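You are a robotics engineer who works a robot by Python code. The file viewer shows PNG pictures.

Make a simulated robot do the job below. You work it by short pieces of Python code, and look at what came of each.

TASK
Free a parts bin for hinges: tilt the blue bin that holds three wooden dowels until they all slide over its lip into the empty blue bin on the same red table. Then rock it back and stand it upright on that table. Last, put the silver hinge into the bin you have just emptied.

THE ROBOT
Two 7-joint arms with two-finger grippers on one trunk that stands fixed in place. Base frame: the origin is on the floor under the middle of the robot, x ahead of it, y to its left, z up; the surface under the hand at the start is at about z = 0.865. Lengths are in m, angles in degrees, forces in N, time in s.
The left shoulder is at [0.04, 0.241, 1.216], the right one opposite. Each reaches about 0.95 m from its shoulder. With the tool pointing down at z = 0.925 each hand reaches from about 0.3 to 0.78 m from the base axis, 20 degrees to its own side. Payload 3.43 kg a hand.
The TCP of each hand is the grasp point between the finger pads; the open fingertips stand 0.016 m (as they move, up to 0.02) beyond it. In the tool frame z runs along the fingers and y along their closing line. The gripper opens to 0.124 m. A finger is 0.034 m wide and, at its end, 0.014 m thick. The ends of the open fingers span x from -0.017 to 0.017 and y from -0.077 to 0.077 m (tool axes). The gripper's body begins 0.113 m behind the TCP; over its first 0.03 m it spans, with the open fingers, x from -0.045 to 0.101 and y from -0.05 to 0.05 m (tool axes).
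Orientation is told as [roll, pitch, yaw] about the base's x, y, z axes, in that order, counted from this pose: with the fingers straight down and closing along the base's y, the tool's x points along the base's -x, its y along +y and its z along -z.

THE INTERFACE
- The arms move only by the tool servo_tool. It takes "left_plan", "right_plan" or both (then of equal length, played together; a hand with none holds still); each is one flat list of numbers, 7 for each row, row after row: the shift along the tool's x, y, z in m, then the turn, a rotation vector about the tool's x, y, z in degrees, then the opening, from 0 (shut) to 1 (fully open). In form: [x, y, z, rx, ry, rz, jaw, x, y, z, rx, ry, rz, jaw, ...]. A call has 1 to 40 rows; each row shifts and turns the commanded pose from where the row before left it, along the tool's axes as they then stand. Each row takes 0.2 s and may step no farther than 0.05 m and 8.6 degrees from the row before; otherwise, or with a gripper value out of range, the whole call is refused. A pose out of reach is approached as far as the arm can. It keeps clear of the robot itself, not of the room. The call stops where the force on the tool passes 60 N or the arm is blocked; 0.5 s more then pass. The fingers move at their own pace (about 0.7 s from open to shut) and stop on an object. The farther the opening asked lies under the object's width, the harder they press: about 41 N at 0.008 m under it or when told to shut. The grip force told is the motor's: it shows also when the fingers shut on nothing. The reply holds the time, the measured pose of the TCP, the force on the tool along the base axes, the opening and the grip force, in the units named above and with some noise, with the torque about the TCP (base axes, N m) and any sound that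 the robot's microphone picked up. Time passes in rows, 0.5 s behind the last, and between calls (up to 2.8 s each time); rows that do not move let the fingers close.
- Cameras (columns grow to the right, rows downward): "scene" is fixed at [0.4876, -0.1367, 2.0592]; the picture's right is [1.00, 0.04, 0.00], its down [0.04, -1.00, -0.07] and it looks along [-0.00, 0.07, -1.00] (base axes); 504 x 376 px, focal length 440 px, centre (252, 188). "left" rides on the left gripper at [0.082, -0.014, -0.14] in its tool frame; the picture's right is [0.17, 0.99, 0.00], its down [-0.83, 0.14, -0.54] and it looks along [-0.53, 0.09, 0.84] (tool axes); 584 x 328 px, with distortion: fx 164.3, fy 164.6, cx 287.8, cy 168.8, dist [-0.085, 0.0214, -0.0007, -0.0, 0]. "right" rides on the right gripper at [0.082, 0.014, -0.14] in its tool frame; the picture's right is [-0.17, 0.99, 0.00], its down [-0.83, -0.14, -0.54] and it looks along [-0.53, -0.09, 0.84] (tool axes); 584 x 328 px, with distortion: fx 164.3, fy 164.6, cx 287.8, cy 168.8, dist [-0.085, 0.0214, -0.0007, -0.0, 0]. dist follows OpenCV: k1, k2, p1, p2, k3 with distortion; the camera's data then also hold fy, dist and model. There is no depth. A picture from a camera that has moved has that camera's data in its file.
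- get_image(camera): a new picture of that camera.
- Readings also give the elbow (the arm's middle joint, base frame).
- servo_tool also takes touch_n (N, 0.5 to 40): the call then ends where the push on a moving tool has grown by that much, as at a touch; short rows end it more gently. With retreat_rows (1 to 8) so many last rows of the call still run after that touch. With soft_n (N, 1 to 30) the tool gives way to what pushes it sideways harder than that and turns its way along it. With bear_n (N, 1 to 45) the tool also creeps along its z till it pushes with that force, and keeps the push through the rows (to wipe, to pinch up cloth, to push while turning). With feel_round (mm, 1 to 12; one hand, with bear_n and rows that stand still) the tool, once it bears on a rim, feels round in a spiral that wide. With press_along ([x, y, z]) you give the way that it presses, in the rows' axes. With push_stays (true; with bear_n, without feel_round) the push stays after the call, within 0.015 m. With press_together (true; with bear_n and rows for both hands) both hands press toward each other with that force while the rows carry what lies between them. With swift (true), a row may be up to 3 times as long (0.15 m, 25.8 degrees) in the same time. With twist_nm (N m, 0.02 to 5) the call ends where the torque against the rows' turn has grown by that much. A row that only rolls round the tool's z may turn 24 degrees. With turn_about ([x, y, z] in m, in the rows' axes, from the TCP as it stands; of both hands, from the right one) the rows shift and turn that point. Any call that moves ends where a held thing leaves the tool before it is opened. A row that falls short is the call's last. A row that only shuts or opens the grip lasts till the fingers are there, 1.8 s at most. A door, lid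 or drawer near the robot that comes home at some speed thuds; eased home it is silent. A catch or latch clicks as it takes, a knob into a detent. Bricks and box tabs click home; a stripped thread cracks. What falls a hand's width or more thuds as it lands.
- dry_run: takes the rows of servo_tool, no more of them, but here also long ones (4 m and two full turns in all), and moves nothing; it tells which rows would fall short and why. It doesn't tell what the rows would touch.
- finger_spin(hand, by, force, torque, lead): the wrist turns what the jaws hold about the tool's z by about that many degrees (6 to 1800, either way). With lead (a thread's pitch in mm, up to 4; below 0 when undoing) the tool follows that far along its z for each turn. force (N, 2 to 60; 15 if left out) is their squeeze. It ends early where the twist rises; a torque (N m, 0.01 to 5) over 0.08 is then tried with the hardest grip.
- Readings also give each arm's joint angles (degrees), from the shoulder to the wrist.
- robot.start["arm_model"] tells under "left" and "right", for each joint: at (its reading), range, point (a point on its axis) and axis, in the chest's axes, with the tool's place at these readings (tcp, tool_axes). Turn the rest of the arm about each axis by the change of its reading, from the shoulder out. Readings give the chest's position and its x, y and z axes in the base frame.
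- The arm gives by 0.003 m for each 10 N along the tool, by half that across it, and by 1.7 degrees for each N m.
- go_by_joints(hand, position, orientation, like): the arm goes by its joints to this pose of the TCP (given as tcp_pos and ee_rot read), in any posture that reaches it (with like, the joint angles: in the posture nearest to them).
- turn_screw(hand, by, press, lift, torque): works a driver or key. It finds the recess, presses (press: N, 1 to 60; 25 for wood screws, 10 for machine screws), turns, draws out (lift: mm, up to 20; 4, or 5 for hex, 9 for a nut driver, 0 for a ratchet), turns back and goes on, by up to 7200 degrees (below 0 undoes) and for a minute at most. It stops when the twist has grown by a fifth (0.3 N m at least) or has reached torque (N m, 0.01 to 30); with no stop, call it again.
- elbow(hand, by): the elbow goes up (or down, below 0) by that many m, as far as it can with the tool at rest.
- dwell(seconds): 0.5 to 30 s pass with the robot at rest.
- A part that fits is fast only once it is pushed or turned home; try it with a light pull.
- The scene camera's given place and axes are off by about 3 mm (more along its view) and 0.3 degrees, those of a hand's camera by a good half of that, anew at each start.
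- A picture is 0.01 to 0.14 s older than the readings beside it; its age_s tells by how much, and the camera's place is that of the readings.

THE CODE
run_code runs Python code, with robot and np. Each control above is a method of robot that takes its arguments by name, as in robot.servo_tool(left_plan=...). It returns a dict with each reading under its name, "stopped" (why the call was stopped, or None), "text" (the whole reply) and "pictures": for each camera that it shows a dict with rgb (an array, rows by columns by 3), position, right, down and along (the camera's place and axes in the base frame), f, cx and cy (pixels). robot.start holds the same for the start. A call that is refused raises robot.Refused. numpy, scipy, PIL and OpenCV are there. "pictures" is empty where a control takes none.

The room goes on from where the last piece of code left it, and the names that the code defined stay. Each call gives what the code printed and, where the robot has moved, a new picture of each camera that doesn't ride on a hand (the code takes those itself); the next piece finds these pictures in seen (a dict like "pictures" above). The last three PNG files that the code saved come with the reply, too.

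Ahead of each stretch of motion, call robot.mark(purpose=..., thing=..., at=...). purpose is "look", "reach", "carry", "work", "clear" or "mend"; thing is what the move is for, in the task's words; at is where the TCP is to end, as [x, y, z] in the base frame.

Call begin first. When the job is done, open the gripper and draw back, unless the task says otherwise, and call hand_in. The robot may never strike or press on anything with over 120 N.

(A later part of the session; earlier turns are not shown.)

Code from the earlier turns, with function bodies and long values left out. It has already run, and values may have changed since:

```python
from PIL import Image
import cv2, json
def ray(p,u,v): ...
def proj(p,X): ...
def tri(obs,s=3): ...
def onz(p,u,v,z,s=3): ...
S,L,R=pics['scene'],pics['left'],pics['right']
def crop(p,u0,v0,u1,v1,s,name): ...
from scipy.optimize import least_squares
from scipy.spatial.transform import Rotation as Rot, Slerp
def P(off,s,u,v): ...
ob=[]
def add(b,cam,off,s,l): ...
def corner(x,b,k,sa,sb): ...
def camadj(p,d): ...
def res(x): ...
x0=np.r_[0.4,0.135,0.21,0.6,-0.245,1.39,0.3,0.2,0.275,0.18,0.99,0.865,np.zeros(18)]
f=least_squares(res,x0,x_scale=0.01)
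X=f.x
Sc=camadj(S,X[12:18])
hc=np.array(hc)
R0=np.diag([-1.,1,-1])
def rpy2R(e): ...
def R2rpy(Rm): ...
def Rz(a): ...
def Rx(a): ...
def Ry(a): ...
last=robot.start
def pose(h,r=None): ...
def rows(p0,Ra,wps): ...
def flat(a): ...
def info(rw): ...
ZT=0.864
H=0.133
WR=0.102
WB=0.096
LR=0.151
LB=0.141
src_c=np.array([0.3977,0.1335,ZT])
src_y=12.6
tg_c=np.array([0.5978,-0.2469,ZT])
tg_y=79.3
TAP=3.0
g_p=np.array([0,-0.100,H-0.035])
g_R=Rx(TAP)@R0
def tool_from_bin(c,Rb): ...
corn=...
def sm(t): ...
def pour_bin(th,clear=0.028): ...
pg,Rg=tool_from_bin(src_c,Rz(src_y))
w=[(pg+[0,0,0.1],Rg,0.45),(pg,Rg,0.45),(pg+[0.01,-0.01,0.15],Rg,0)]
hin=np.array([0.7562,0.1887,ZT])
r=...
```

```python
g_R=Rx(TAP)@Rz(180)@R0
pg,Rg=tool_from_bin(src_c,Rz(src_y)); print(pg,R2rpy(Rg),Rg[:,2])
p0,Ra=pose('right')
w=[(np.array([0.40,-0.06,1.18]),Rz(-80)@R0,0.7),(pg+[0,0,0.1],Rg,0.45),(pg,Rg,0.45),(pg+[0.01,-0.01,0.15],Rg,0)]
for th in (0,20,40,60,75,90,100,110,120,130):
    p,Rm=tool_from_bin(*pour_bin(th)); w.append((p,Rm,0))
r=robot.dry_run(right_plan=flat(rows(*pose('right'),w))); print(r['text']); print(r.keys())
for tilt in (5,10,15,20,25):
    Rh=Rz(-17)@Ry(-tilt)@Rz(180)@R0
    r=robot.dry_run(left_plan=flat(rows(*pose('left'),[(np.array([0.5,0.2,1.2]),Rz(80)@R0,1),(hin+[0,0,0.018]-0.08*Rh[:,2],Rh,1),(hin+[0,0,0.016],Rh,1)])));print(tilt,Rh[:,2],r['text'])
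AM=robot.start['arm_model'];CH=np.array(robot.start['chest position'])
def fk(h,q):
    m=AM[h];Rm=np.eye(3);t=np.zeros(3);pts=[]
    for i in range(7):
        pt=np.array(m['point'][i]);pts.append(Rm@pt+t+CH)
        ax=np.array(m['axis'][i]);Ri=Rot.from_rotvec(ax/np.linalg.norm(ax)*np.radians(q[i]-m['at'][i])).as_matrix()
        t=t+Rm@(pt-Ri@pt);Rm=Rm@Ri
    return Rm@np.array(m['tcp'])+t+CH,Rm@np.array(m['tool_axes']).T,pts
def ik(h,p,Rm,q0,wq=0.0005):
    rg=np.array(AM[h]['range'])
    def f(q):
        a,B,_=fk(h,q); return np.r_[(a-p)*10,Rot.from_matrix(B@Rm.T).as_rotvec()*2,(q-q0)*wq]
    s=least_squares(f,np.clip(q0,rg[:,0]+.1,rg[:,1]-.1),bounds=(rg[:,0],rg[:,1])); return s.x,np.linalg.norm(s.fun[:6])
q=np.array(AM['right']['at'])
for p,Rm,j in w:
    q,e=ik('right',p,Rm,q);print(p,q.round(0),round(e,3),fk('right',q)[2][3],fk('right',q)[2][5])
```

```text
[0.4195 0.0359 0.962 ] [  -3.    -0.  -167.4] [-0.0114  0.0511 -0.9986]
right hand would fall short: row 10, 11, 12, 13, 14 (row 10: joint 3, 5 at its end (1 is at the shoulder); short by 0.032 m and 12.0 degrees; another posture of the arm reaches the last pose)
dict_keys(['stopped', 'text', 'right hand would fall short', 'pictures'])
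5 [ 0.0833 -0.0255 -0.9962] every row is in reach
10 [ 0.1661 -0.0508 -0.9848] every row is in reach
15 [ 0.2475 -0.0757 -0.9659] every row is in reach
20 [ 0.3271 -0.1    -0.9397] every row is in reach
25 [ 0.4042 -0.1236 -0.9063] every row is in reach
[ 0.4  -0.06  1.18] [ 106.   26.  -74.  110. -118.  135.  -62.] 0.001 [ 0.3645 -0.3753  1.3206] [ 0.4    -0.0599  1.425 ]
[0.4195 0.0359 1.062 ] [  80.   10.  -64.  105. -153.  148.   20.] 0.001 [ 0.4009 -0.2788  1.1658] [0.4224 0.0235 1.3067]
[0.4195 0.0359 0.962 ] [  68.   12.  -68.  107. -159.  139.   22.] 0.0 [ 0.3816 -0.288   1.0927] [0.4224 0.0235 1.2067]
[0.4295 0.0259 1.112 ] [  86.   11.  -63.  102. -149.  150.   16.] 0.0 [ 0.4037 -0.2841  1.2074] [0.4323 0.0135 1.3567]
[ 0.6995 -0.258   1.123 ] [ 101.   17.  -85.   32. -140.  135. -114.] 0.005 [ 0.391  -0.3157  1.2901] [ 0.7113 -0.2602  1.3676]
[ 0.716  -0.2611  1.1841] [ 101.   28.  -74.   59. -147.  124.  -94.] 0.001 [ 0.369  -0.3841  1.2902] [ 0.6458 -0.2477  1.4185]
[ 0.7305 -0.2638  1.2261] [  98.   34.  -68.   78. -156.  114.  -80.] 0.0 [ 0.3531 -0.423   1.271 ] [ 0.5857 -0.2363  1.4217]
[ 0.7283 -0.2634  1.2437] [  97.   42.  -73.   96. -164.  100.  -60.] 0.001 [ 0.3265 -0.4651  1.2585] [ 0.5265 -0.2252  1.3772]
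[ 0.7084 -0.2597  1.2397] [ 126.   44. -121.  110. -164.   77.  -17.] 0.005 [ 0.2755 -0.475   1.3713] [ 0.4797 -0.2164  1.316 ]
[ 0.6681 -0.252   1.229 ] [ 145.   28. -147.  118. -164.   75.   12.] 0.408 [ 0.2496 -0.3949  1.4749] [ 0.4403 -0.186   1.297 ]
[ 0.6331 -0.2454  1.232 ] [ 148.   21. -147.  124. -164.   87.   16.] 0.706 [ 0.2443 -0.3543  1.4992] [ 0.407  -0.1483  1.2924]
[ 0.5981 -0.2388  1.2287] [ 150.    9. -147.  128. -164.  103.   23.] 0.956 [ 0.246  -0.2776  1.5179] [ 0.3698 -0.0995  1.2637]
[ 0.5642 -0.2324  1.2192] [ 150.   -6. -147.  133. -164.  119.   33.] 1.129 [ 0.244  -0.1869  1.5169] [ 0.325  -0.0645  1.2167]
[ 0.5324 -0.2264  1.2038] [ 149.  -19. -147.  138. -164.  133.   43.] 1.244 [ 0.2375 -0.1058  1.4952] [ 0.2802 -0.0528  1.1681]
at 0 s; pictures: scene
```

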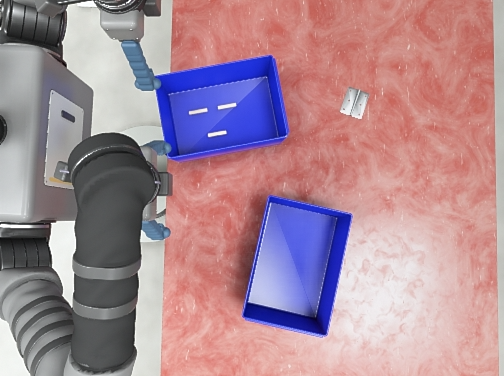

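```python
def mkpath(phi,flip,dy,ths=(0,15,30,45,60,70,80,90,100,110,120,130)):
    gR=Rx(TAP)@Ry(-phi)@(Rz(180) if flip else np.eye(3))@R0
    def tb(c,Rb): return c+Rb@g_p,Rb@gR
    pg,Rg=tb(src_c,Rz(src_y))
    p0,Ra=pose('right')
    w=[]
    if flip: w.append((np.array([0.40,-0.06,1.18]),Ry(-phi/2)@Rz(-80)@R0,0.7))
    w+=[(pg+[0,0,0.1],Rg,0.45),(pg,Rg,0.45),(pg+[0.01,-0.01,0.15],Rg,0)]
    n0=len(w)
    for th in ths:
        c,Rb=pour_bin(th)
        piv=tg_c.copy(); c=piv+Rz(dy)@(c-piv); Rb=Rz(dy)@Rb
        p,Rm=tb(c,Rb); w.append((p,Rm,0))
    return w,n0
for flip in (1,0):
  for phi in (0,15,30,45):
    for dy in (0,15,-15):
        w,n0=mkpath(phi,flip,dy)
        r=robot.dry_run(right_plan=flat(rows(*pose('right'),w))); print(flip,phi,dy,n0,r['text'][:170])
```

```text
1 0 0 4 right hand would fall short: row 11, 12, 13, 14, 15, 16 (row 11: joint 3, 5 at its end (1 is at the shoulder); short by 0.003 m and 1.0 degrees; another posture of the ar
1 0 15 4 right hand would fall short: row 11, 12, 13, 14, 15, 16 (row 11: joint 5 at its end (1 is at the shoulder); short by 0.008 m and 3.0 degrees; another posture of the arm r
1 0 -15 4 right hand would fall short: row 12, 13, 14, 15, 16 (row 12: joint 3, 5 at its end (1 is at the shoulder); short by 0.023 m and 8.0 degrees; another posture of the arm re
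1 15 0 4 right hand would fall short: row 11, 12, 13, 14, 15, 16 (row 11: joint 5 at its end (1 is at the shoulder); short by 0.006 m and 3.0 degrees; another posture of the arm r
1 15 15 4 right hand would fall short: row 13 (row 13: joint 5 at its end (1 is at the shoulder); short by 0.03 m and 8.0 degrees; another posture of the arm reaches the last pose)
1 15 -15 4 right hand would fall short: row 11, 12, 13, 14, 15, 16 (row 11: joint 5 at its end (1 is at the shoulder); short by 0.007 m and 3.0 degrees; another posture of the arm r
1 30 0 4 every row is in reach
1 30 15 4 every row is in reach
1 30 -15 4 right hand would fall short: row 11, 12, 13, 14, 15, 16 (row 11: joint 5 at its end (1 is at the shoulder); short by 0.006 m and 3.0 degrees; another posture of the arm r
1 45 0 4 every row is in reach
1 45 15 4 right hand would fall short: row 16 (row 16: joint 7 at its end (1 is at the shoulder); short by 0.032 m and 9.0 degrees; another posture of the arm reaches the last pose
1 45 -15 4 every row is in reach
0 0 0 3 right hand would fall short: row 4, 5, 6, 7, 8, 9, 10, 11, 12, 13, 14, 15 (row 4: joint 7 at its end (1 is at the shoulder); short by 0.295 m and 50.0 degrees; another po
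0 0 15 3 right hand would fall short: row 4, 5, 6, 7, 8, 9, 10, 11, 12, 13, 14, 15 (row 4: joint 7 at its end (1 is at the shoulder); short by 0.289 m and 63.0 degrees; another po
0 0 -15 3 right hand would fall short: row 4, 5, 6, 7, 8, 9, 10, 11, 12, 13, 14, 15 (row 4: joint 7 at its end (1 is at the shoulder); short by 0.289 m and 37.0 degrees; another po
0 15 0 3 right hand would fall short: row 4, 5, 6, 7, 8, 9, 10, 11, 12, 13, 14, 15 (row 4: joint 7 at its end (1 is at the shoulder); short by 0.251 m and 43.0 degrees; another po
0 15 15 3 right hand would fall short: row 4, 5, 6, 7, 8, 9, 10, 11, 12, 13, 14, 15 (row 4: joint 7 at its end (1 is at the shoulder); short by 0.252 m and 55.0 degrees; another po
0 15 -15 3 right hand would fall short: row 4, 5, 6, 7, 8, 9, 10, 11, 12, 13, 14, 15 (row 4: joint 7 at its end (1 is at the shoulder); short by 0.239 m and 31.0 degrees; another po
0 30 0 3 right hand would fall short: row 4, 5, 6, 7, 8, 9, 10, 11, 12, 13, 14, 15 (row 4: joint 7 at its end (1 is at the shoulder); short by 0.218 m and 37.0 degrees; another po
0 30 15 3 right hand would fall short: row 4, 5, 6, 7, 8, 9, 10, 11, 12, 13, 14, 15 (row 4: joint 7 at its end (1 is at the shoulder); short by 0.223 m and 49.0 degrees; another po
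0 30 -15 3 right hand would fall short: row 4, 5, 6, 7, 8, 9, 10, 11, 12, 13, 14, 15 (row 4: joint 7 at its end (1 is at the shoulder); short by 0.202 m and 26.0 degrees; another po
0 45 0 3 right hand would fall short: row 4, 5, 6, 7, 8, 9, 10, 11, 12, 13, 14, 15 (row 4: joint 7 at its end (1 is at the shoulder); short by 0.192 m and 33.0 degrees; another po
0 45 15 3 right hand would fall short: row 4, 5, 6, 7, 8, 9, 10, 11, 12, 13, 14, 15 (row 4: joint 7 at its end (1 is at the shoulder); short by 0.202 m and 44.0 degrees; another po
0 45 -15 3 right hand would fall short: row 4, 5, 6, 7, 8, 9, 10, 11, 12, 13, 14, 15 (row 4: joint 7 at its end (1 is at the shoulder); short by 0.171 m and 22.0 degrees; another po
at 0 s; pictures: scene
```

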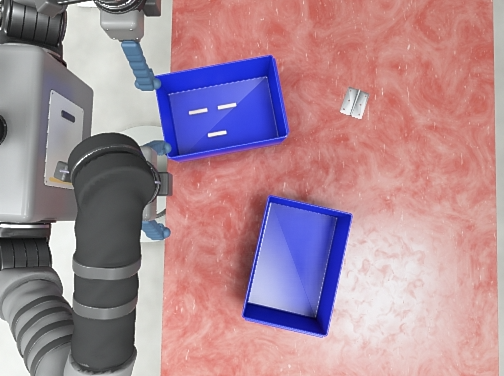

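```python
from scipy.interpolate import PchipInterpolator as PC
PHI=33
g_R=Rx(TAP)@Ry(-PHI)@Rz(180)@R0
def resample(fn,ds=0.03,da=7.0,n=None,ease=True,N=400):
    ts=np.linspace(0,1,N);ps=[fn(t) for t in ts]
    c=[0]
    for i in range(1,N):
        d=np.linalg.norm(ps[i][0]-ps[i-1][0])/ds; a=np.degrees(Rot.from_matrix(ps[i-1][1].T@ps[i][1]).magnitude())/da
        c.append(c[-1]+max(d,a,1e-9))
    c=np.array(c)
    if n is None: n=int(np.ceil(c[-1]))+(2 if ease else 0)
    v=np.ones(n)
    if ease and n>=5: v[0]=v[-1]=0.35; v[1]=v[-2]=0.7
    s=np.cumsum(v)/v.sum()*c[-1]
    return [fn(t) for t in np.interp(s,c,ts)]
def carry_bin(t,c0,y0,th1=45):
    # bin from its stand (t=0) to the tilt th1 over the empty bin (t=1)
    c1,Rb1=pour_bin(th1)
    u=sm((t-0.10)/0.80)
    yaw=y0+(tg_y-y0)*sm((t-0.15)/0.75)
    th=th1*np.clip((t-0.55)/0.45,0,1)**1.6
    Rb=Rz(yaw)@Rx(-th)
    g0=c0+Rz(y0)@g_p; g1=c1+Rb1@g_p
    g=g0+(g1-g0)*u
    c=g-Rb@g_p
    low=ZT+(H+0.028)*(1-(1-np.clip(t/0.42,0,1))**2)
    c[2]+=low-(c+corn@Rb.T)[:,2].min()
    return c,Rb
def binpts(c,Rb):
    E=[(0,1),(0,2),(1,3),(2,3),(4,5),(4,6),(5,7),(6,7),(0,4),(1,5),(2,6),(3,7)]
    return c+np.concatenate([np.linspace(corn[i],corn[j],25) for i,j in E])@Rb.T
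def gap_t(pts):
    q=(pts-tg_c)@Rz(tg_y)
    d=np.maximum(np.stack([abs(q[:,0])-LR,abs(q[:,1])-WR-.002,q[:,2]-H],1),0)
    return np.linalg.norm(d,axis=1).min()
pg,Rg=tool_from_bin(src_c,Rz(src_y))
def appr(t,p0,Ra):
    k=PC([0,0.35,0.7,1],[p0,[0.385,-0.085,1.20],[0.412,-0.005,1.10],pg+[0,0,0.085]])
    ph=PHI*sm((t-0.25)/0.75); yw=2.4+(src_y-180-2.4)*t
    Rm=Rz(src_y)@Rx(TAP*t)@Ry(-ph)@Rz(yw-src_y)@R0
    return k(t),Rm,1-0.55*sm((t-0.2)/0.6)
p0,Ra=pose('right')
wa=resample(lambda t:appr(t,p0,Ra),da=8.0)
wc=resample(lambda t:(*tool_from_bin(*carry_bin(t,src_c,src_y)),0),ds=0.028,da=6)
wp=[(*tool_from_bin(*pour_bin(th)),0) for th in range(50,131,5)]
print(len(wa),len(wc)); info(rows(p0,Ra,wa))
lf=np.array([[0.308,0.067,1.36],[0.308,0.075,1.42],[0.305,0.09,1.48]])
q=np.array(AM['right']['at'])
for i,(p,Rm,j) in enumerate(wa+[(pg,Rg,0)]+wc+wp):
    q,e=ik('right',p,Rm,q);pts=fk('right',q)[2]
    seg=np.r_[np.linspace(pts[3],pts[5],15),np.linspace(pts[5],p,15)]
    cam=p+Rm@np.array([0.09,0.014,-0.14])
    Rb=Rm@g_R.T;c=p-Rb@g_p
    if i%2==0: print(i,p.round(3),q.round(0),round(e,3),'el',pts[3].round(2),'wr',pts[5].round(2),'dL %.3f %.3f'%(np.linalg.norm(seg[:,None]-lf,axis=2).min(),np.linalg.norm(cam-lf,axis=1).min()), ('gap %.3f minx %.3f'%(gap_t(binpts(c,Rb)),binpts(c,Rb)[:,0].min())) if i>=len(wa) else '')
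allw=wa[5::6]+[wa[-1],(pg,Rg,0)]+wc[2::3]+wp[::2]
back=wp[-3::-3]+wc[-1::-4]+[(pg,Rg,0)]
print(len(allw+back)); print(robot.dry_run(right_plan=flat(rows(p0,Ra,allw+back)))['text'])
```

```text
24 27
rows 24 max step 0.0201 max turn 7.94
0 [ 0.33  -0.095  1.319] [ 132.   31.  -81.  105.  -96.  137. -147.] 0.0 el [ 0.28 -0.4   1.44] wr [ 0.33 -0.1   1.56] dL 0.164 0.174 
2 [ 0.346 -0.094  1.289] [ 128.   32.  -80.  107.  -98.  134. -131.] 0.0 el [ 0.29 -0.41  1.42] wr [ 0.35 -0.1   1.53] dL 0.166 0.142 
4 [ 0.363 -0.092  1.254] [ 123.   32.  -80.  110. -101.  131. -113.] 0.0 el [ 0.31 -0.41  1.4 ] wr [ 0.36 -0.09  1.5 ] dL 0.169 0.110 
6 [ 0.377 -0.088  1.222] [ 118.   32.  -80.  111. -104.  128.  -95.] 0.0 el [ 0.32 -0.41  1.37] wr [ 0.38 -0.09  1.47] dL 0.172 0.085 
8 [ 0.388 -0.083  1.192] [ 113.   32.  -79.  115. -108.  125.  -76.] 0.0 el [ 0.34 -0.41  1.35] wr [ 0.38 -0.09  1.44] dL 0.171 0.085 
10 [ 0.396 -0.066  1.164] [ 108.   31.  -77.  118. -114.  123.  -55.] 0.0 el [ 0.35 -0.4   1.33] wr [ 0.37 -0.08  1.41] dL 0.158 0.098 
12 [ 0.404 -0.042  1.137] [ 104.   28.  -76.  121. -121.  121.  -35.] 0.0 el [ 0.36 -0.39  1.3 ] wr [ 0.36 -0.06  1.38] dL 0.136 0.117 
14 [ 0.409 -0.018  1.114] [ 100.   25.  -76.  124. -131.  120.  -15.] 0.0 el [ 0.38 -0.37  1.28] wr [ 0.34 -0.04  1.35] dL 0.113 0.136 
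16 [ 0.413 -0.     1.094] [  96.   22.  -77.  127. -141.  121.    3.] 0.0 el [ 0.39 -0.35  1.26] wr [ 0.32 -0.03  1.32] dL 0.106 0.151 
18 [0.416 0.013 1.076] [  92.   20.  -78.  130. -151.  123.   20.] 0.0 el [ 0.39 -0.34  1.24] wr [ 0.31 -0.02  1.29] dL 0.111 0.164 
20 [0.418 0.026 1.061] [  89.   18.  -79.  131. -160.  126.   35.] 0.0 el [ 0.4  -0.33  1.21] wr [ 0.3  -0.01  1.27] dL 0.121 0.178 
22 [0.419 0.034 1.049] [  87.   17.  -80.  131. -164.  126.   50.] 0.0 el [ 0.4  -0.32  1.2 ] wr [ 0.29 -0.    1.25] dL 0.129 0.192 
24 [0.42  0.036 0.962] [  89.   17.  -98.  131. -164.  108.   70.] 0.001 el [ 0.4  -0.32  1.2 ] wr [ 0.29 -0.    1.17] dL 0.206 0.265 gap 0.131 minx 0.228
26 [0.42  0.036 0.99 ] [  91.   17.  -95.  131. -160.  110.   68.] 0.0 el [ 0.4  -0.32  1.22] wr [ 0.29 -0.    1.2 ] dL 0.180 0.241 gap 0.134 minx 0.228
28 [0.42  0.035 1.044] [  96.   18.  -89.  131. -153.  112.   65.] 0.0 el [ 0.39 -0.32  1.26] wr [ 0.29 -0.    1.25] dL 0.133 0.198 gap 0.138 minx 0.229
30 [0.44  0.016 1.089] [  99.   23.  -84.  130. -146.  110.   57.] 0.0 el [ 0.38 -0.35  1.28] wr [ 0.31 -0.03  1.29] dL 0.116 0.188 gap 0.117 minx 0.243
32 [ 0.475 -0.017  1.113] [  98.   32.  -80.  127. -139.  104.   44.] 0.0 el [ 0.36 -0.41  1.27] wr [ 0.35 -0.07  1.32] dL 0.155 0.220 gap 0.081 minx 0.261
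34 [ 0.513 -0.054  1.122] [  96.   39.  -78.  122. -132.   96.   27.] 0.0 el [ 0.34 -0.45  1.26] wr [ 0.4  -0.13  1.33] dL 0.218 0.267 gap 0.042 minx 0.283
36 [ 0.552 -0.091  1.123] [  94.   44.  -76.  114. -123.   89.    9.] 0.0 el [ 0.32 -0.48  1.24] wr [ 0.45 -0.18  1.33] dL 0.288 0.320 gap 0.028 minx 0.308
38 [ 0.591 -0.128  1.123] [  92.   47.  -75.  104. -114.   87.  -12.] 0.0 el [ 0.31 -0.49  1.23] wr [ 0.51 -0.23  1.33] dL 0.358 0.373 gap 0.028 minx 0.339
40 [ 0.629 -0.165  1.127] [  92.   46.  -75.   91. -107.   88.  -35.] 0.0 el [ 0.31 -0.48  1.24] wr [ 0.56 -0.28  1.33] dL 0.423 0.422 gap 0.030 minx 0.375
42 [ 0.667 -0.201  1.14 ] [  95.   44.  -76.   78. -103.   92.  -57.] 0.0 el [ 0.32 -0.47  1.25] wr [ 0.6  -0.32  1.35] dL 0.475 0.459 gap 0.028 minx 0.415
44 [ 0.702 -0.235  1.162] [  98.   41.  -78.   66. -102.   95.  -77.] 0.0 el [ 0.33 -0.46  1.26] wr [ 0.63 -0.35  1.36] dL 0.505 0.487 gap 0.028 minx 0.459
46 [ 0.726 -0.259  1.189] [  99.   41.  -77.   62. -102.   92.  -89.] 0.0 el [ 0.33 -0.46  1.27] wr [ 0.63 -0.38  1.38] dL 0.514 0.495 gap 0.028 minx 0.497
48 [ 0.732 -0.264  1.214] [  98.   45.  -74.   70. -104.   84.  -87.] 0.0 el [ 0.31 -0.48  1.27] wr [ 0.61 -0.38  1.39] dL 0.517 0.476 gap 0.028 minx 0.517
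50 [ 0.732 -0.264  1.23 ] [  96.   49.  -72.   79. -108.   75.  -82.] 0.0 el [ 0.3  -0.5   1.26] wr [ 0.58 -0.37  1.39] dL 0.510 0.455 gap 0.028 minx 0.534
52 [ 0.732 -0.264  1.238] [  94.   52.  -70.   84. -111.   69.  -79.] 0.0 el [ 0.29 -0.51  1.25] wr [ 0.56 -0.37  1.38] dL 0.502 0.442 gap 0.028 minx 0.549
54 [ 0.728 -0.263  1.244] [  90.   55.  -68.   93. -116.   59.  -74.] 0.0 el [ 0.27 -0.53  1.23] wr [ 0.53 -0.36  1.36] dL 0.485 0.423 gap 0.031 minx 0.570
56 [ 0.717 -0.261  1.243] [  85.   59.  -67.  101. -126.   49.  -66.] 0.0 el [ 0.25 -0.54  1.21] wr [ 0.51 -0.36  1.32] dL 0.470 0.403 gap 0.039 minx 0.588
58 [ 0.697 -0.258  1.235] [  77.   63.  -63.  109. -141.   40.  -54.] 0.0 el [ 0.23 -0.55  1.19] wr [ 0.48 -0.35  1.28] dL 0.458 0.384 gap 0.034 minx 0.601
60 [ 0.668 -0.252  1.229] [  65.   66.  -56.  118. -161.   35.  -42.] 0.0 el [ 0.2  -0.56  1.16] wr [ 0.44 -0.34  1.24] dL 0.449 0.366 gap 0.028 minx 0.606
62 [ 0.633 -0.245  1.232] [  33.   54.  -20.  124. -164.   39.  -65.] 0.001 el [ 0.19 -0.53  1.04] wr [ 0.41 -0.34  1.21] dL 0.438 0.352 gap 0.028 minx 0.570
64 [ 0.598 -0.239  1.229] [  19.   43.   -8.  129. -164.   33.  -79.] 0.0 el [ 0.16 -0.49  0.97] wr [ 0.38 -0.33  1.17] dL 0.428 0.348 gap 0.028 minx 0.536
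66 [ 0.564 -0.232  1.219] [  10.   39.   -4.  132. -164.   20.  -84.] 0.0 el [ 0.12 -0.47  0.94] wr [ 0.36 -0.33  1.13] dL 0.416 0.355 gap 0.028 minx 0.504
68 [ 0.532 -0.226  1.204] [   2.   36.   -3.  131. -164.    3.  -86.] 0.0 el [ 0.08 -0.45  0.92] wr [ 0.35 -0.33  1.08] dL 0.401 0.373 gap 0.028 minx 0.476
37
every row is in reach
at 0 s; pictures: scene
```

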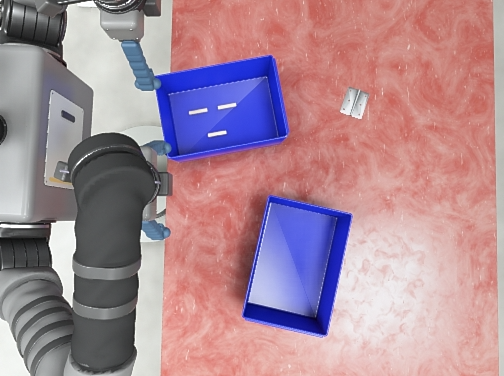

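```python
def go(h,w,**kw):
    global last
    rw=rows(*pose(h),w); info(rw)
    last=robot.servo_tool(**{h+'_plan':flat(rw)},**kw)
    print(last['stopped'],last['clock'],{k:v for k,v in last.items() if k.startswith(h) or 'sound' in k})
    return last
def snap(c,name,s=3,pts=None,box=None):
    p=robot.get_image(camera=c)['pictures'][c]
    im=np.array(Image.fromarray(p['rgb']).resize((p['rgb'].shape[1]*s,p['rgb'].shape[0]*s),Image.BICUBIC))
    if pts is not None:
        ok=(pts-p['position'])@p['along']>0.02
        for u,v in proj(p,pts[ok]):
            if abs(u)<2000 and abs(v)<2000: cv2.circle(im,(int((u+.5)*s),int((v+.5)*s)),2,(255,255,0),-1)
    if box: im=im[box[1]*s:box[3]*s,box[0]*s:box[2]*s]
    Image.fromarray(im).save(name); return p
robot.mark(purpose='reach',thing='blue bin that holds three wooden dowels',at=[float(v) for v in pg])
go('right',wa)
print(last['text'])
p1=snap('right','a.png',pts=binpts(src_c,Rz(src_y)))
```

```text
rows 24 max step 0.0201 max turn 7.94
None 5.4 {'right_tcp_pos': [0.4194, 0.0357, 1.0471], 'right_ee_rot': [-3.2, 33.0, -169.1], 'right_force': [-0.2, -0.2, 0.2], 'right_ft_torque': [-0.02, 0.01, -0.02], 'right_opening': 0.0559, 'right_grasp_force': 0.0, 'right_joint angles': [97.5, 17.2, -89.5, 130.9, -152.0, 111.5, 65.8], 'right_elbow': [0.3966, -0.3209, 1.2598], "right joints allow a turn about the tool's z of": [120.0, -300.0]}
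clock: 5.4
left_tcp_pos: [0.3077, 0.144, 1.3732]
left_ee_rot: [-0.1, 0.0, 2.5]
left_force: [0.6, -0.2, -0.6]
left_ft_torque: [-0.03, 0.01, -0.02]
left_opening: 0.124
left_grasp_force: 0.0
left_joint angles: [146.0, 36.3, -89.5, 101.2, -93.4, 143.9, -158.7]
left_elbow: [0.2161, 0.4327, 1.4729]
right_tcp_pos: [0.4194, 0.0357, 1.0471]
right_ee_rot: [-3.2, 33.0, -169.1]
right_force: [-0.2, -0.2, 0.2]
right_ft_torque: [-0.02, 0.01, -0.02]
right_opening: 0.0559
right_grasp_force: 0.0
right_joint angles: [97.5, 17.2, -89.5, 130.9, -152.0, 111.5, 65.8]
right_elbow: [0.3966, -0.3209, 1.2598]
right joints allow a turn about the tool's z of: [120.0, -300.0]
chest position: [-0.0011, 0.0012, 1.2166]
chest axes: [[1.0, 0.0, 0.0], [0.0, 1.0, 0.0], [0.0, 0.0, 1.0]]
at 5 s; pictures: scene, a.png
```

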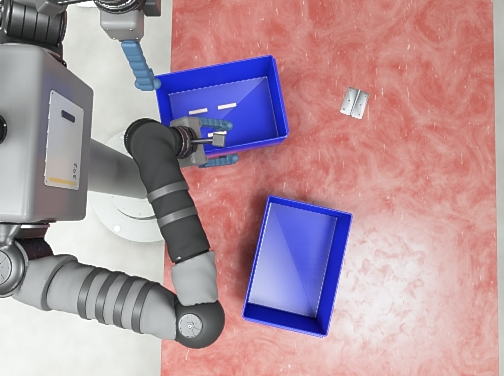

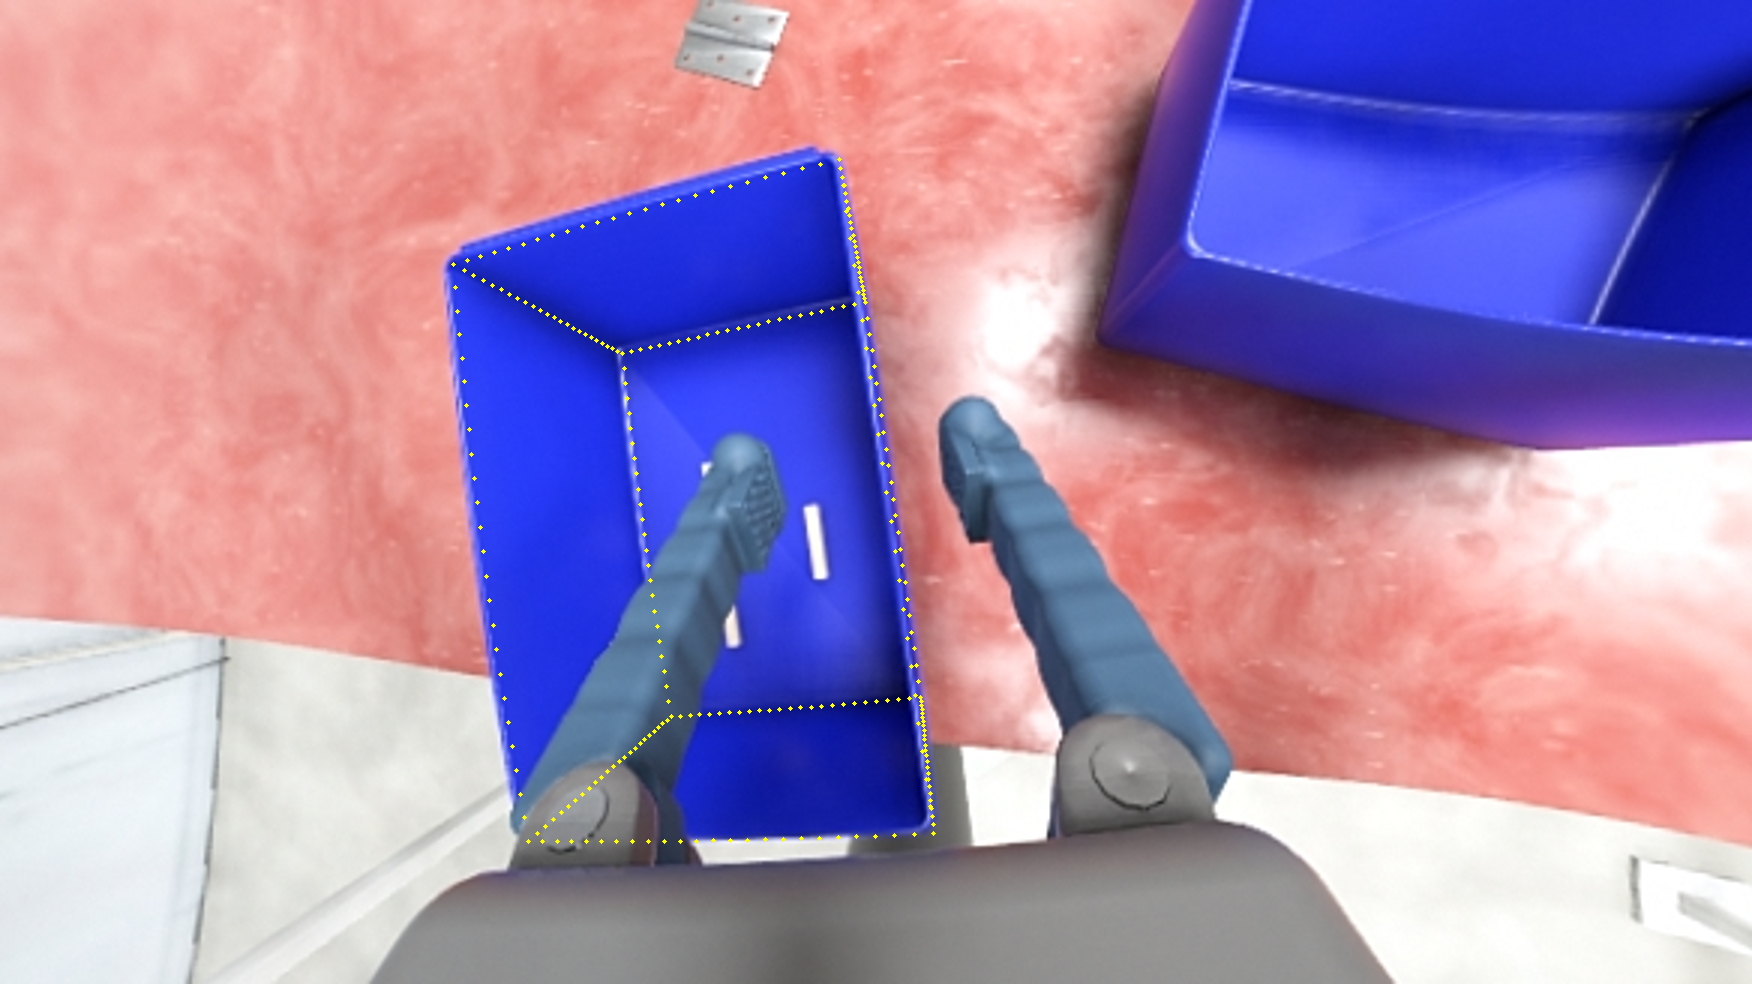

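```python
crop(p1,140,35,300,125,10,'a.png')
p2=robot.get_image(camera='left')['pictures']['left']
crop(p2,225,60,330,205,9,'b.png')
s2=robot.get_image(camera='scene')['pictures']['scene']
crop(s2,230,280,345,345,12,'c.png')
```

```text
at 5 s; pictures: a.png, b.png, c.png
```

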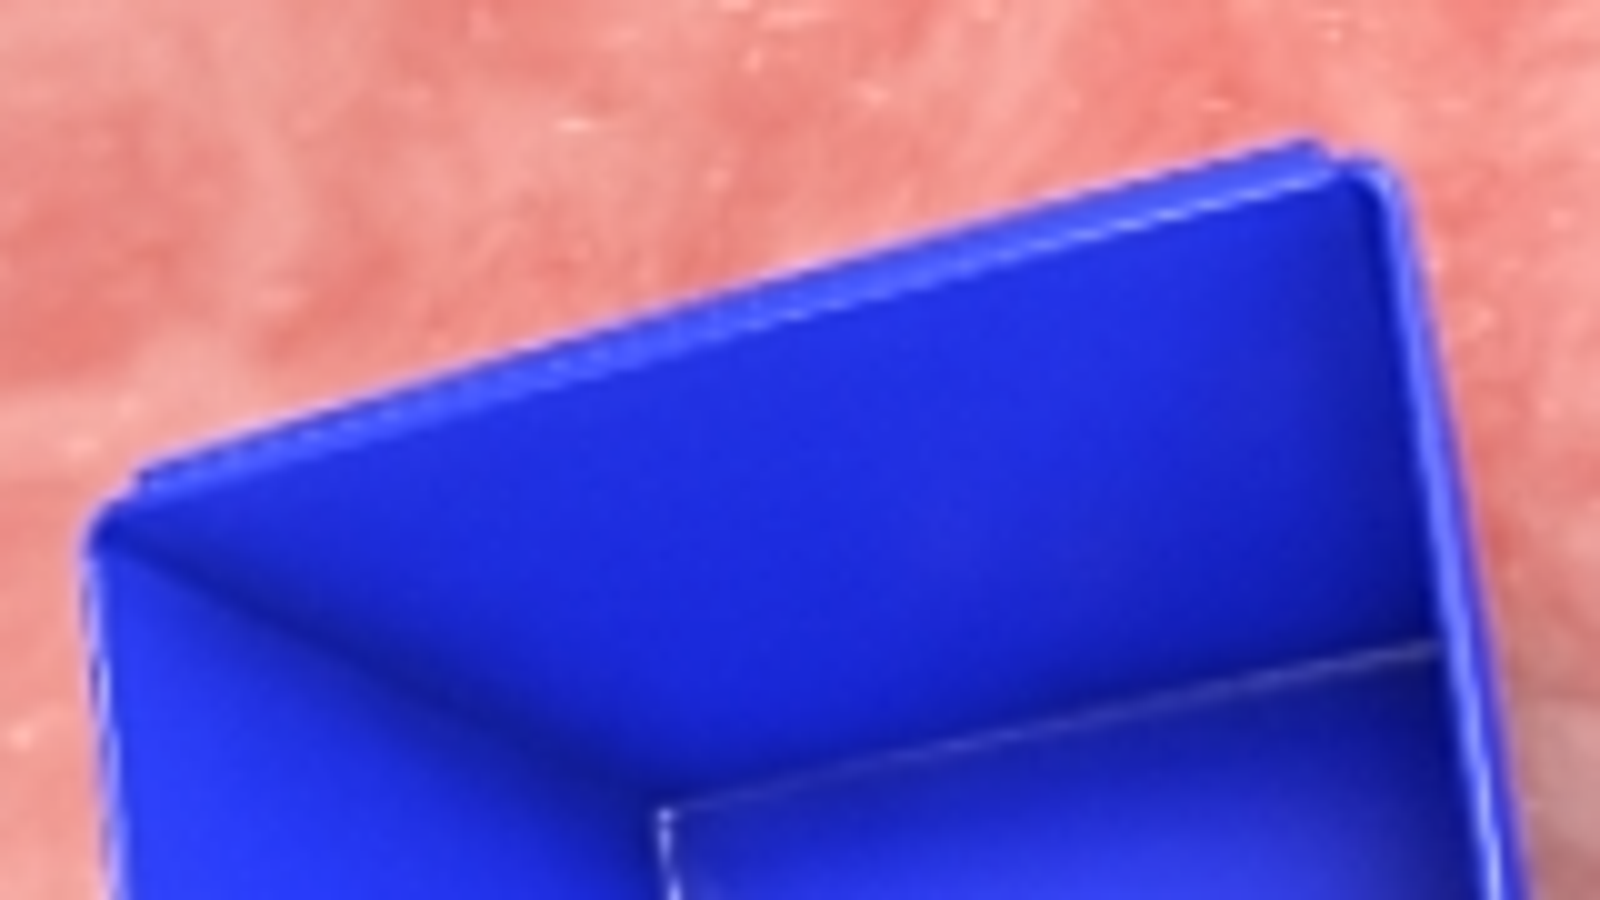

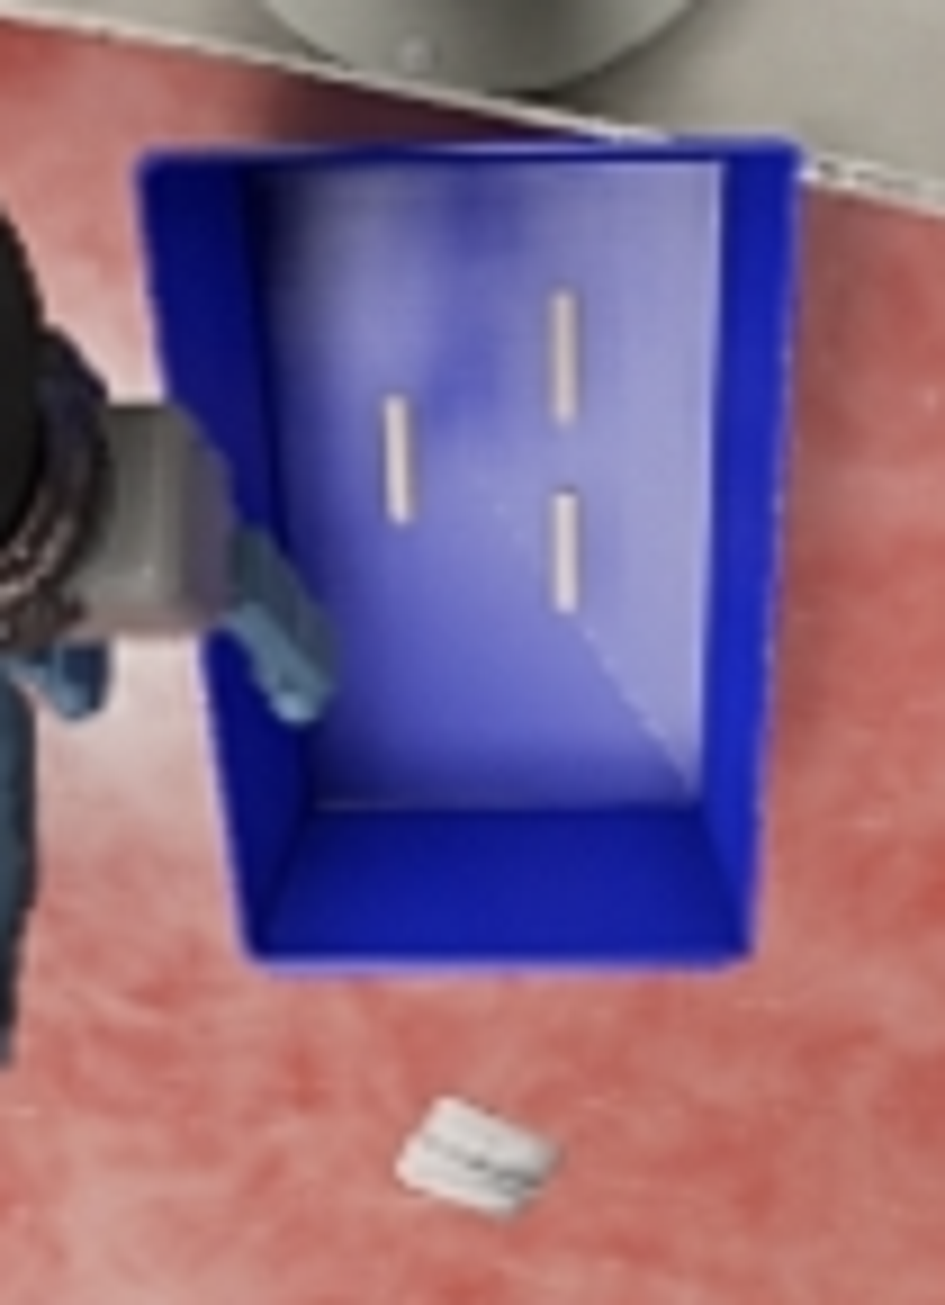

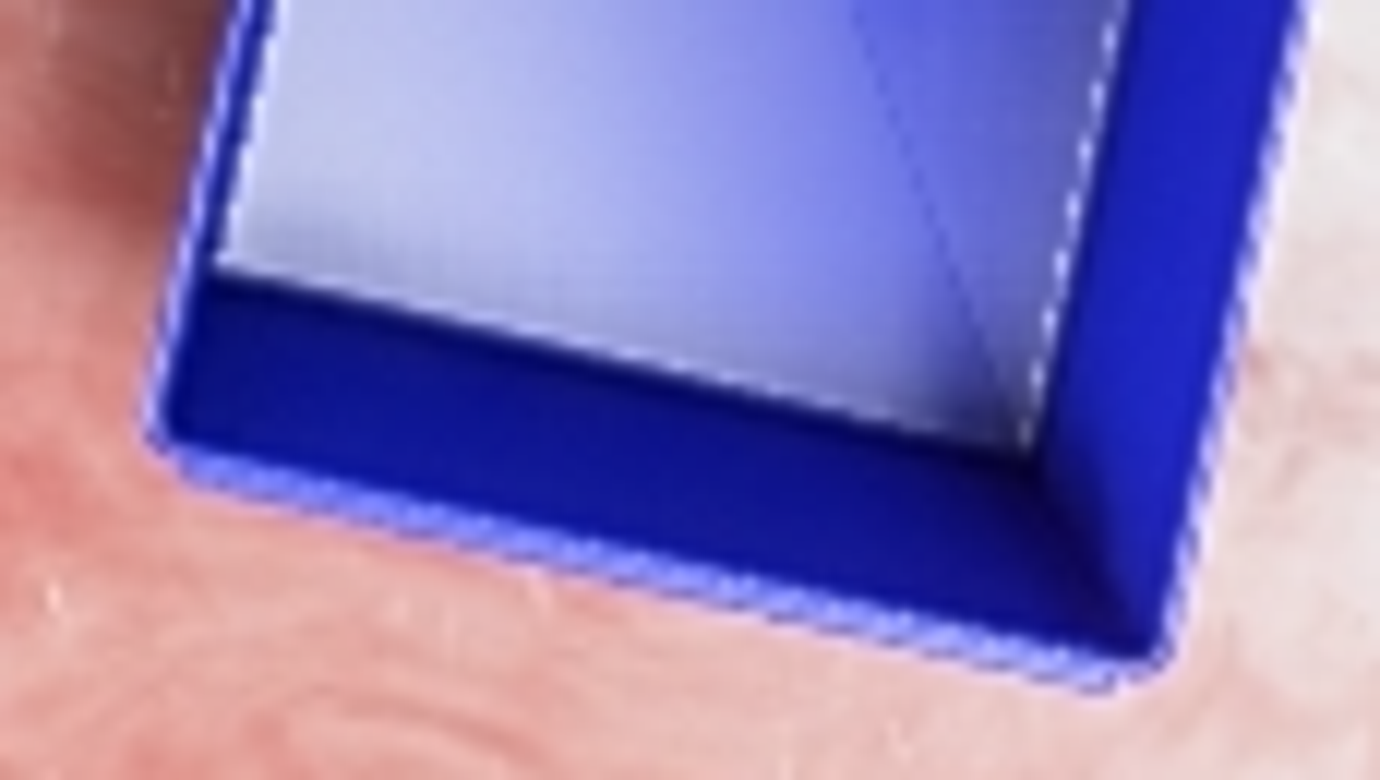

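```python
LIP=np.array([0.157,0,H+0.003])
corn=np.array([[sa*LB,sb*WB,0] for sa in(1,-1) for sb in(1,-1)]+[[(0.157 if sa>0 else -LR),sb*(WR+.002),H] for sa in(1,-1) for sb in(1,-1)])
def pour2(th,hd,clear=0.028,side=0,off=(0,0)):
    Rb=Rz(hd)@Rx(side)@Ry(th)
    a=Rz(hd)[:,0]
    lip=tg_c+Rz(tg_y)@np.array([off[0],off[1],0])+a*(-0.03+0.10*(1-sm(th/88.)))
    c=lip-Rb@LIP
    c[2]+=ZT+H+clear-(c+corn@Rb.T)[:,2].min()
    return c,Rb
def carry2(t,c0,y0,hd,th1=60,gp=None):
    c1,Rb1=pour2(th1,hd)
    u=sm((t-0.08)/0.75)
    yaw=y0+(hd-y0)*sm((t-0.12)/0.88)
    th=th1*np.clip((t-0.3)/0.7,0,1)**1.3
    Rb=Rz(yaw)@Ry(th)
    m=np.array([0,0,H/2])
    g0=c0+m; g1=c1+Rb1@m
    c=g0+(g1-g0)*u-Rb@m
    low=ZT+(H+0.028)*(1-(1-np.clip(t/0.30,0,1))**2)
    c[2]+=low-(c+corn@Rb.T)[:,2].min()
    return c,Rb
for PHI_ in (33,20,45):
  for hd in (-100,-120,-135,-150,-165,-180):
    gR=Rx(TAP)@Ry(-PHI_)@Rz(180)@R0
    tb=lambda c,Rb:(c+Rb@g_p,Rb@gR,0)
    w=[tb(src_c,Rz(src_y))]+[tb(*carry2(t,src_c,src_y,hd)) for t in np.linspace(0.1,1,10)]+[tb(*pour2(th,hd)) for th in range(70,131,10)]
    r=robot.dry_run(right_plan=flat(rows(*pose('right'),w))); print(PHI_,hd,r['text'][:200])
```

```text
33 -100 every row is in reach
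33 -120 every row is in reach
33 -135 every row is in reach
33 -150 right hand would fall short: row 14, 15, 16, 17, 18 (row 14: joint 5, 7 at its end (1 is at the shoulder); short by 0.012 m and 5.0 degrees; no clear posture reaches the last pose from here; it does w
33 -165 right hand would fall short: row 12, 13, 14, 15, 16, 17, 18 (row 12: joint 5, 7 at its end (1 is at the shoulder); short by 0.006 m and 5.0 degrees; no clear posture reaches the last pose from here; i
33 -180 right hand would fall short: row 11, 12, 13, 14, 15, 16, 17, 18 (row 11: joint 5, 7 at its end (1 is at the shoulder); short by 0.003 m and 4.0 degrees; another posture of the arm reaches the last pos
20 -100 every row is in reach
20 -120 every row is in reach
20 -135 every row is in reach
20 -150 right hand would fall short: row 13, 14, 15, 16, 17 (row 13: joint 5, 7 at its end (1 is at the shoulder); short by 0.014 m and 8.0 degrees; another posture of the arm reaches the last pose)
20 -165 right hand would fall short: row 11, 12, 13, 14, 15, 16, 17, 18 (row 11: joint 5, 7 at its end (1 is at the shoulder); short by 0.003 m and 5.0 degrees; another posture of the arm reaches the last pos
20 -180 right hand would fall short: row 11, 12, 13, 14, 15, 16, 17, 18 (row 11: joint 5, 7 at its end (1 is at the shoulder); short by 0.009 m and 13.0 degrees; another posture of the arm reaches the last po
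45 -100 every row is in reach
45 -120 every row is in reach
45 -135 every row is in reach
45 -150 right hand would fall short: row 16, 17, 18 (row 16: joint 5, 7 at its end (1 is at the shoulder); short by 0.028 m and 10.0 degrees; no clear posture reaches the last pose from here; it does with the
45 -165 right hand would fall short: row 13, 14, 15, 16, 17, 18 (row 13: joint 5, 7 at its end (1 is at the shoulder); short by 0.01 m and 5.0 degrees; no clear posture reaches the last pose from here; it doe
45 -180 right hand would fall short: row 12, 13, 14, 15, 16, 17, 18 (row 12: joint 5, 7 at its end (1 is at the shoulder); short by 0.005 m and 4.0 degrees; another posture of the arm reaches the last pose)
at 5 s; pictures: scene
```

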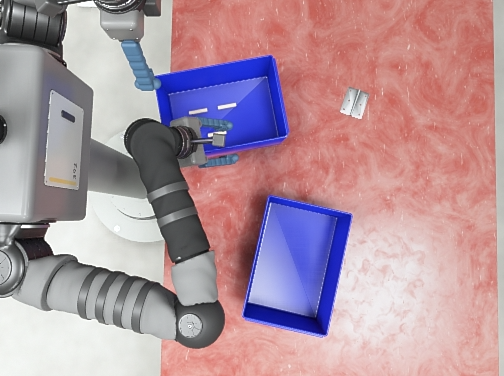

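```python
p0,Ra=pose('right')
zs=[0.012,0.034,0.058,0.077,0.085]
w=[(pg+[0,0,0.085-z],Rg,j) for z,j in zip(zs,[0.42,0.38,0.33,0.28,0.22])]+[(pg,Rg,0.0),(pg,Rg,0.0)]
robot.mark(purpose='reach',thing='blue bin that holds three wooden dowels',at=[float(v) for v in pg])
go('right',w)
p1=snap('right','a.png',pts=binpts(src_c,Rz(src_y)))
```

```text
rows 7 max step 0.024 max turn 0.32
None 7.7 {'right_tcp_pos': [0.4191, 0.0365, 0.9622], 'right_ee_rot': [-3.7, 33.1, -169.4], 'right_force': [-0.4, -0.3, 0.1], 'right_mean force': [-0.42, -1.03, 0.05], 'right_ft_torque': [-0.16, 0.28, 0.18], 'right_opening': 0.0039, 'right_grasp_force': 38.0, 'right_joint angles': [96.7, 15.4, -104.9, 131.0, -157.4, 99.1, 79.5], 'right_elbow': [0.3992, -0.3101, 1.2491], "right joints allow a turn about the tool's z of": [100.0, -200.0]}
at 8 s; pictures: scene, a.png
```

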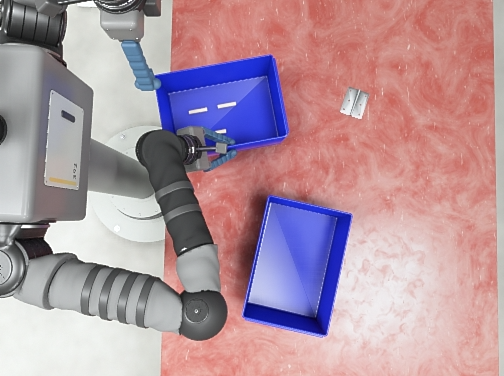

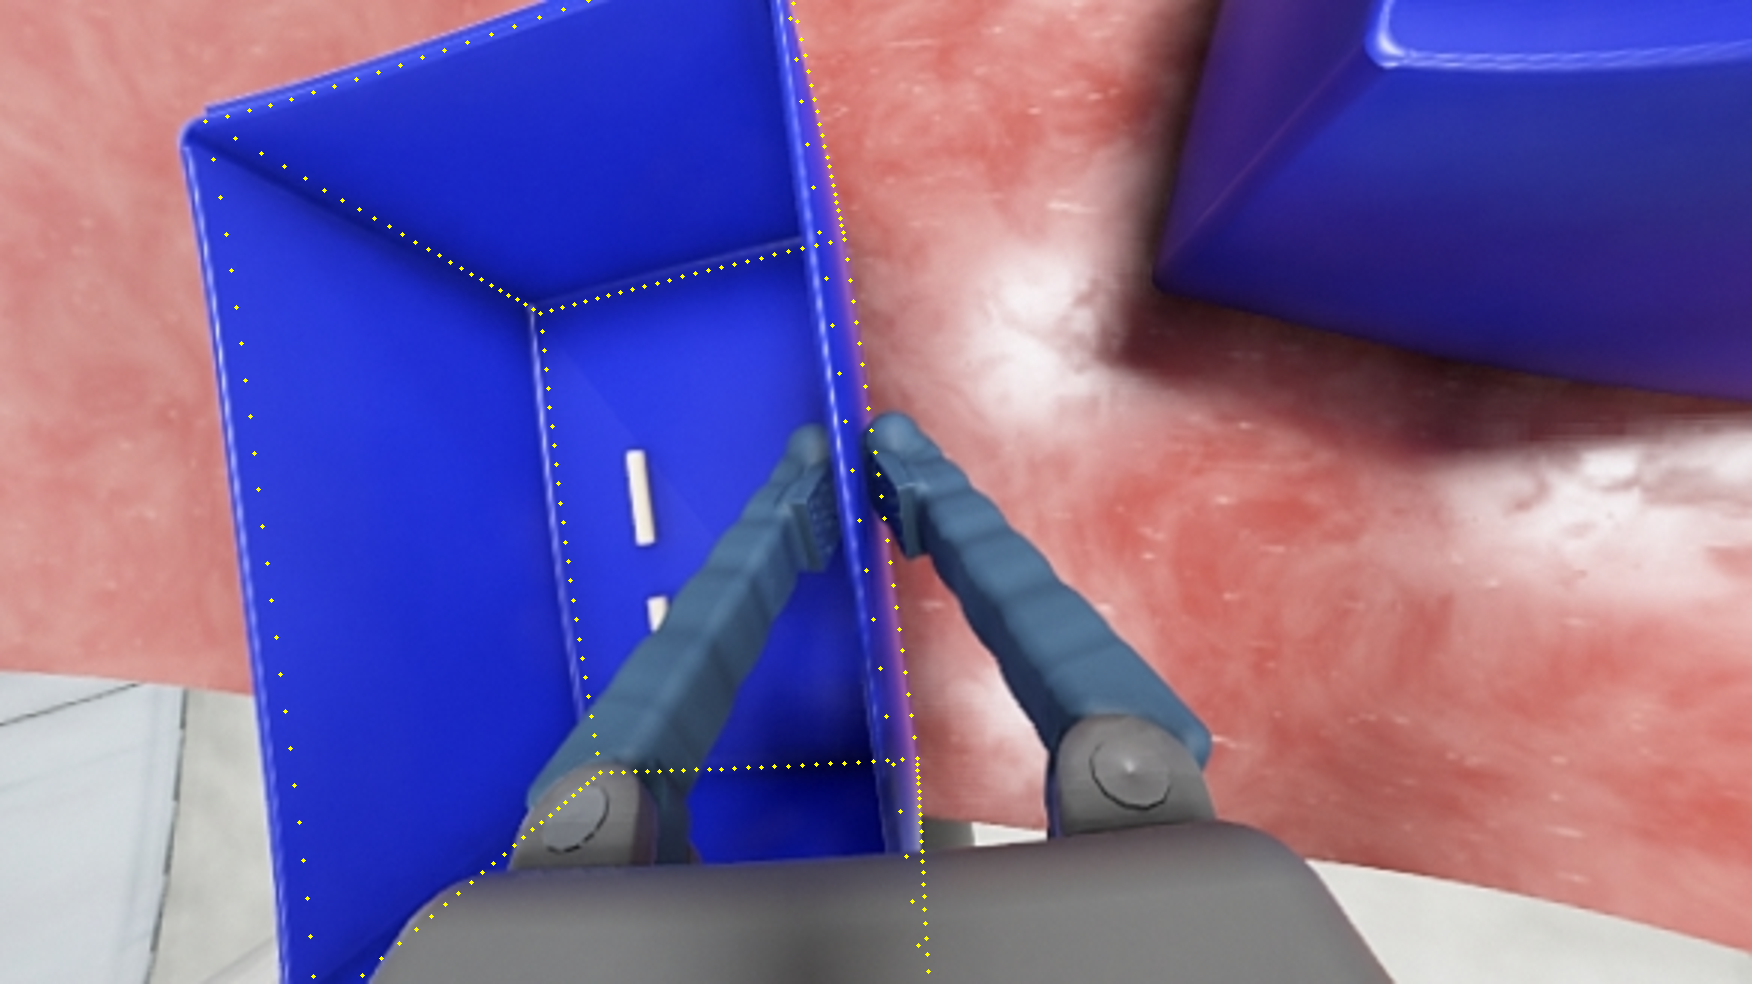

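```python
r_grip=last; p_grip=p1
pa,Ra=pose('right')
w=[(pa+[0,0,z],Ra,0) for z in (0.005,0.016,0.032,0.05,0.06,0.06,0.06)]
robot.mark(purpose='carry',thing='blue bin that holds three wooden dowels',at=[float(v) for v in pa+[0,0,0.06]])
go('right',w[:5])
p2=snap('right','a.png',pts=binpts(src_c+[0,0,0.06],Rz(src_y)))
pl=snap('left','b.png',s=6,pts=binpts(src_c+[0,0,0.06],Rz(src_y)),box=(200,40,360,220))
ps=snap('scene','c.png',s=6,pts=binpts(src_c+[0,0,0.06],Rz(src_y)),box=(120,30,320,190))
```

```text
rows 5 max step 0.018 max turn 0.0
None 9.4 {'right_tcp_pos': [0.4212, 0.0366, 1.0217], 'right_ee_rot': [-3.9, 33.1, -169.6], 'right_force': [0.0, 0.2, -0.3], 'right_ft_torque': [0.03, 0.01, 0.0], 'right_opening': 0.0, 'right_grasp_force': 17.4, 'right_joint angles': [102.1, 16.7, -97.9, 131.4, -148.9, 101.3, 75.4], 'right_elbow': [0.393, -0.3174, 1.2894], "right joints allow a turn about the tool's z of": [110.0, -280.0]}
at 10 s; pictures: scene, a.png, b.png, c.png
```

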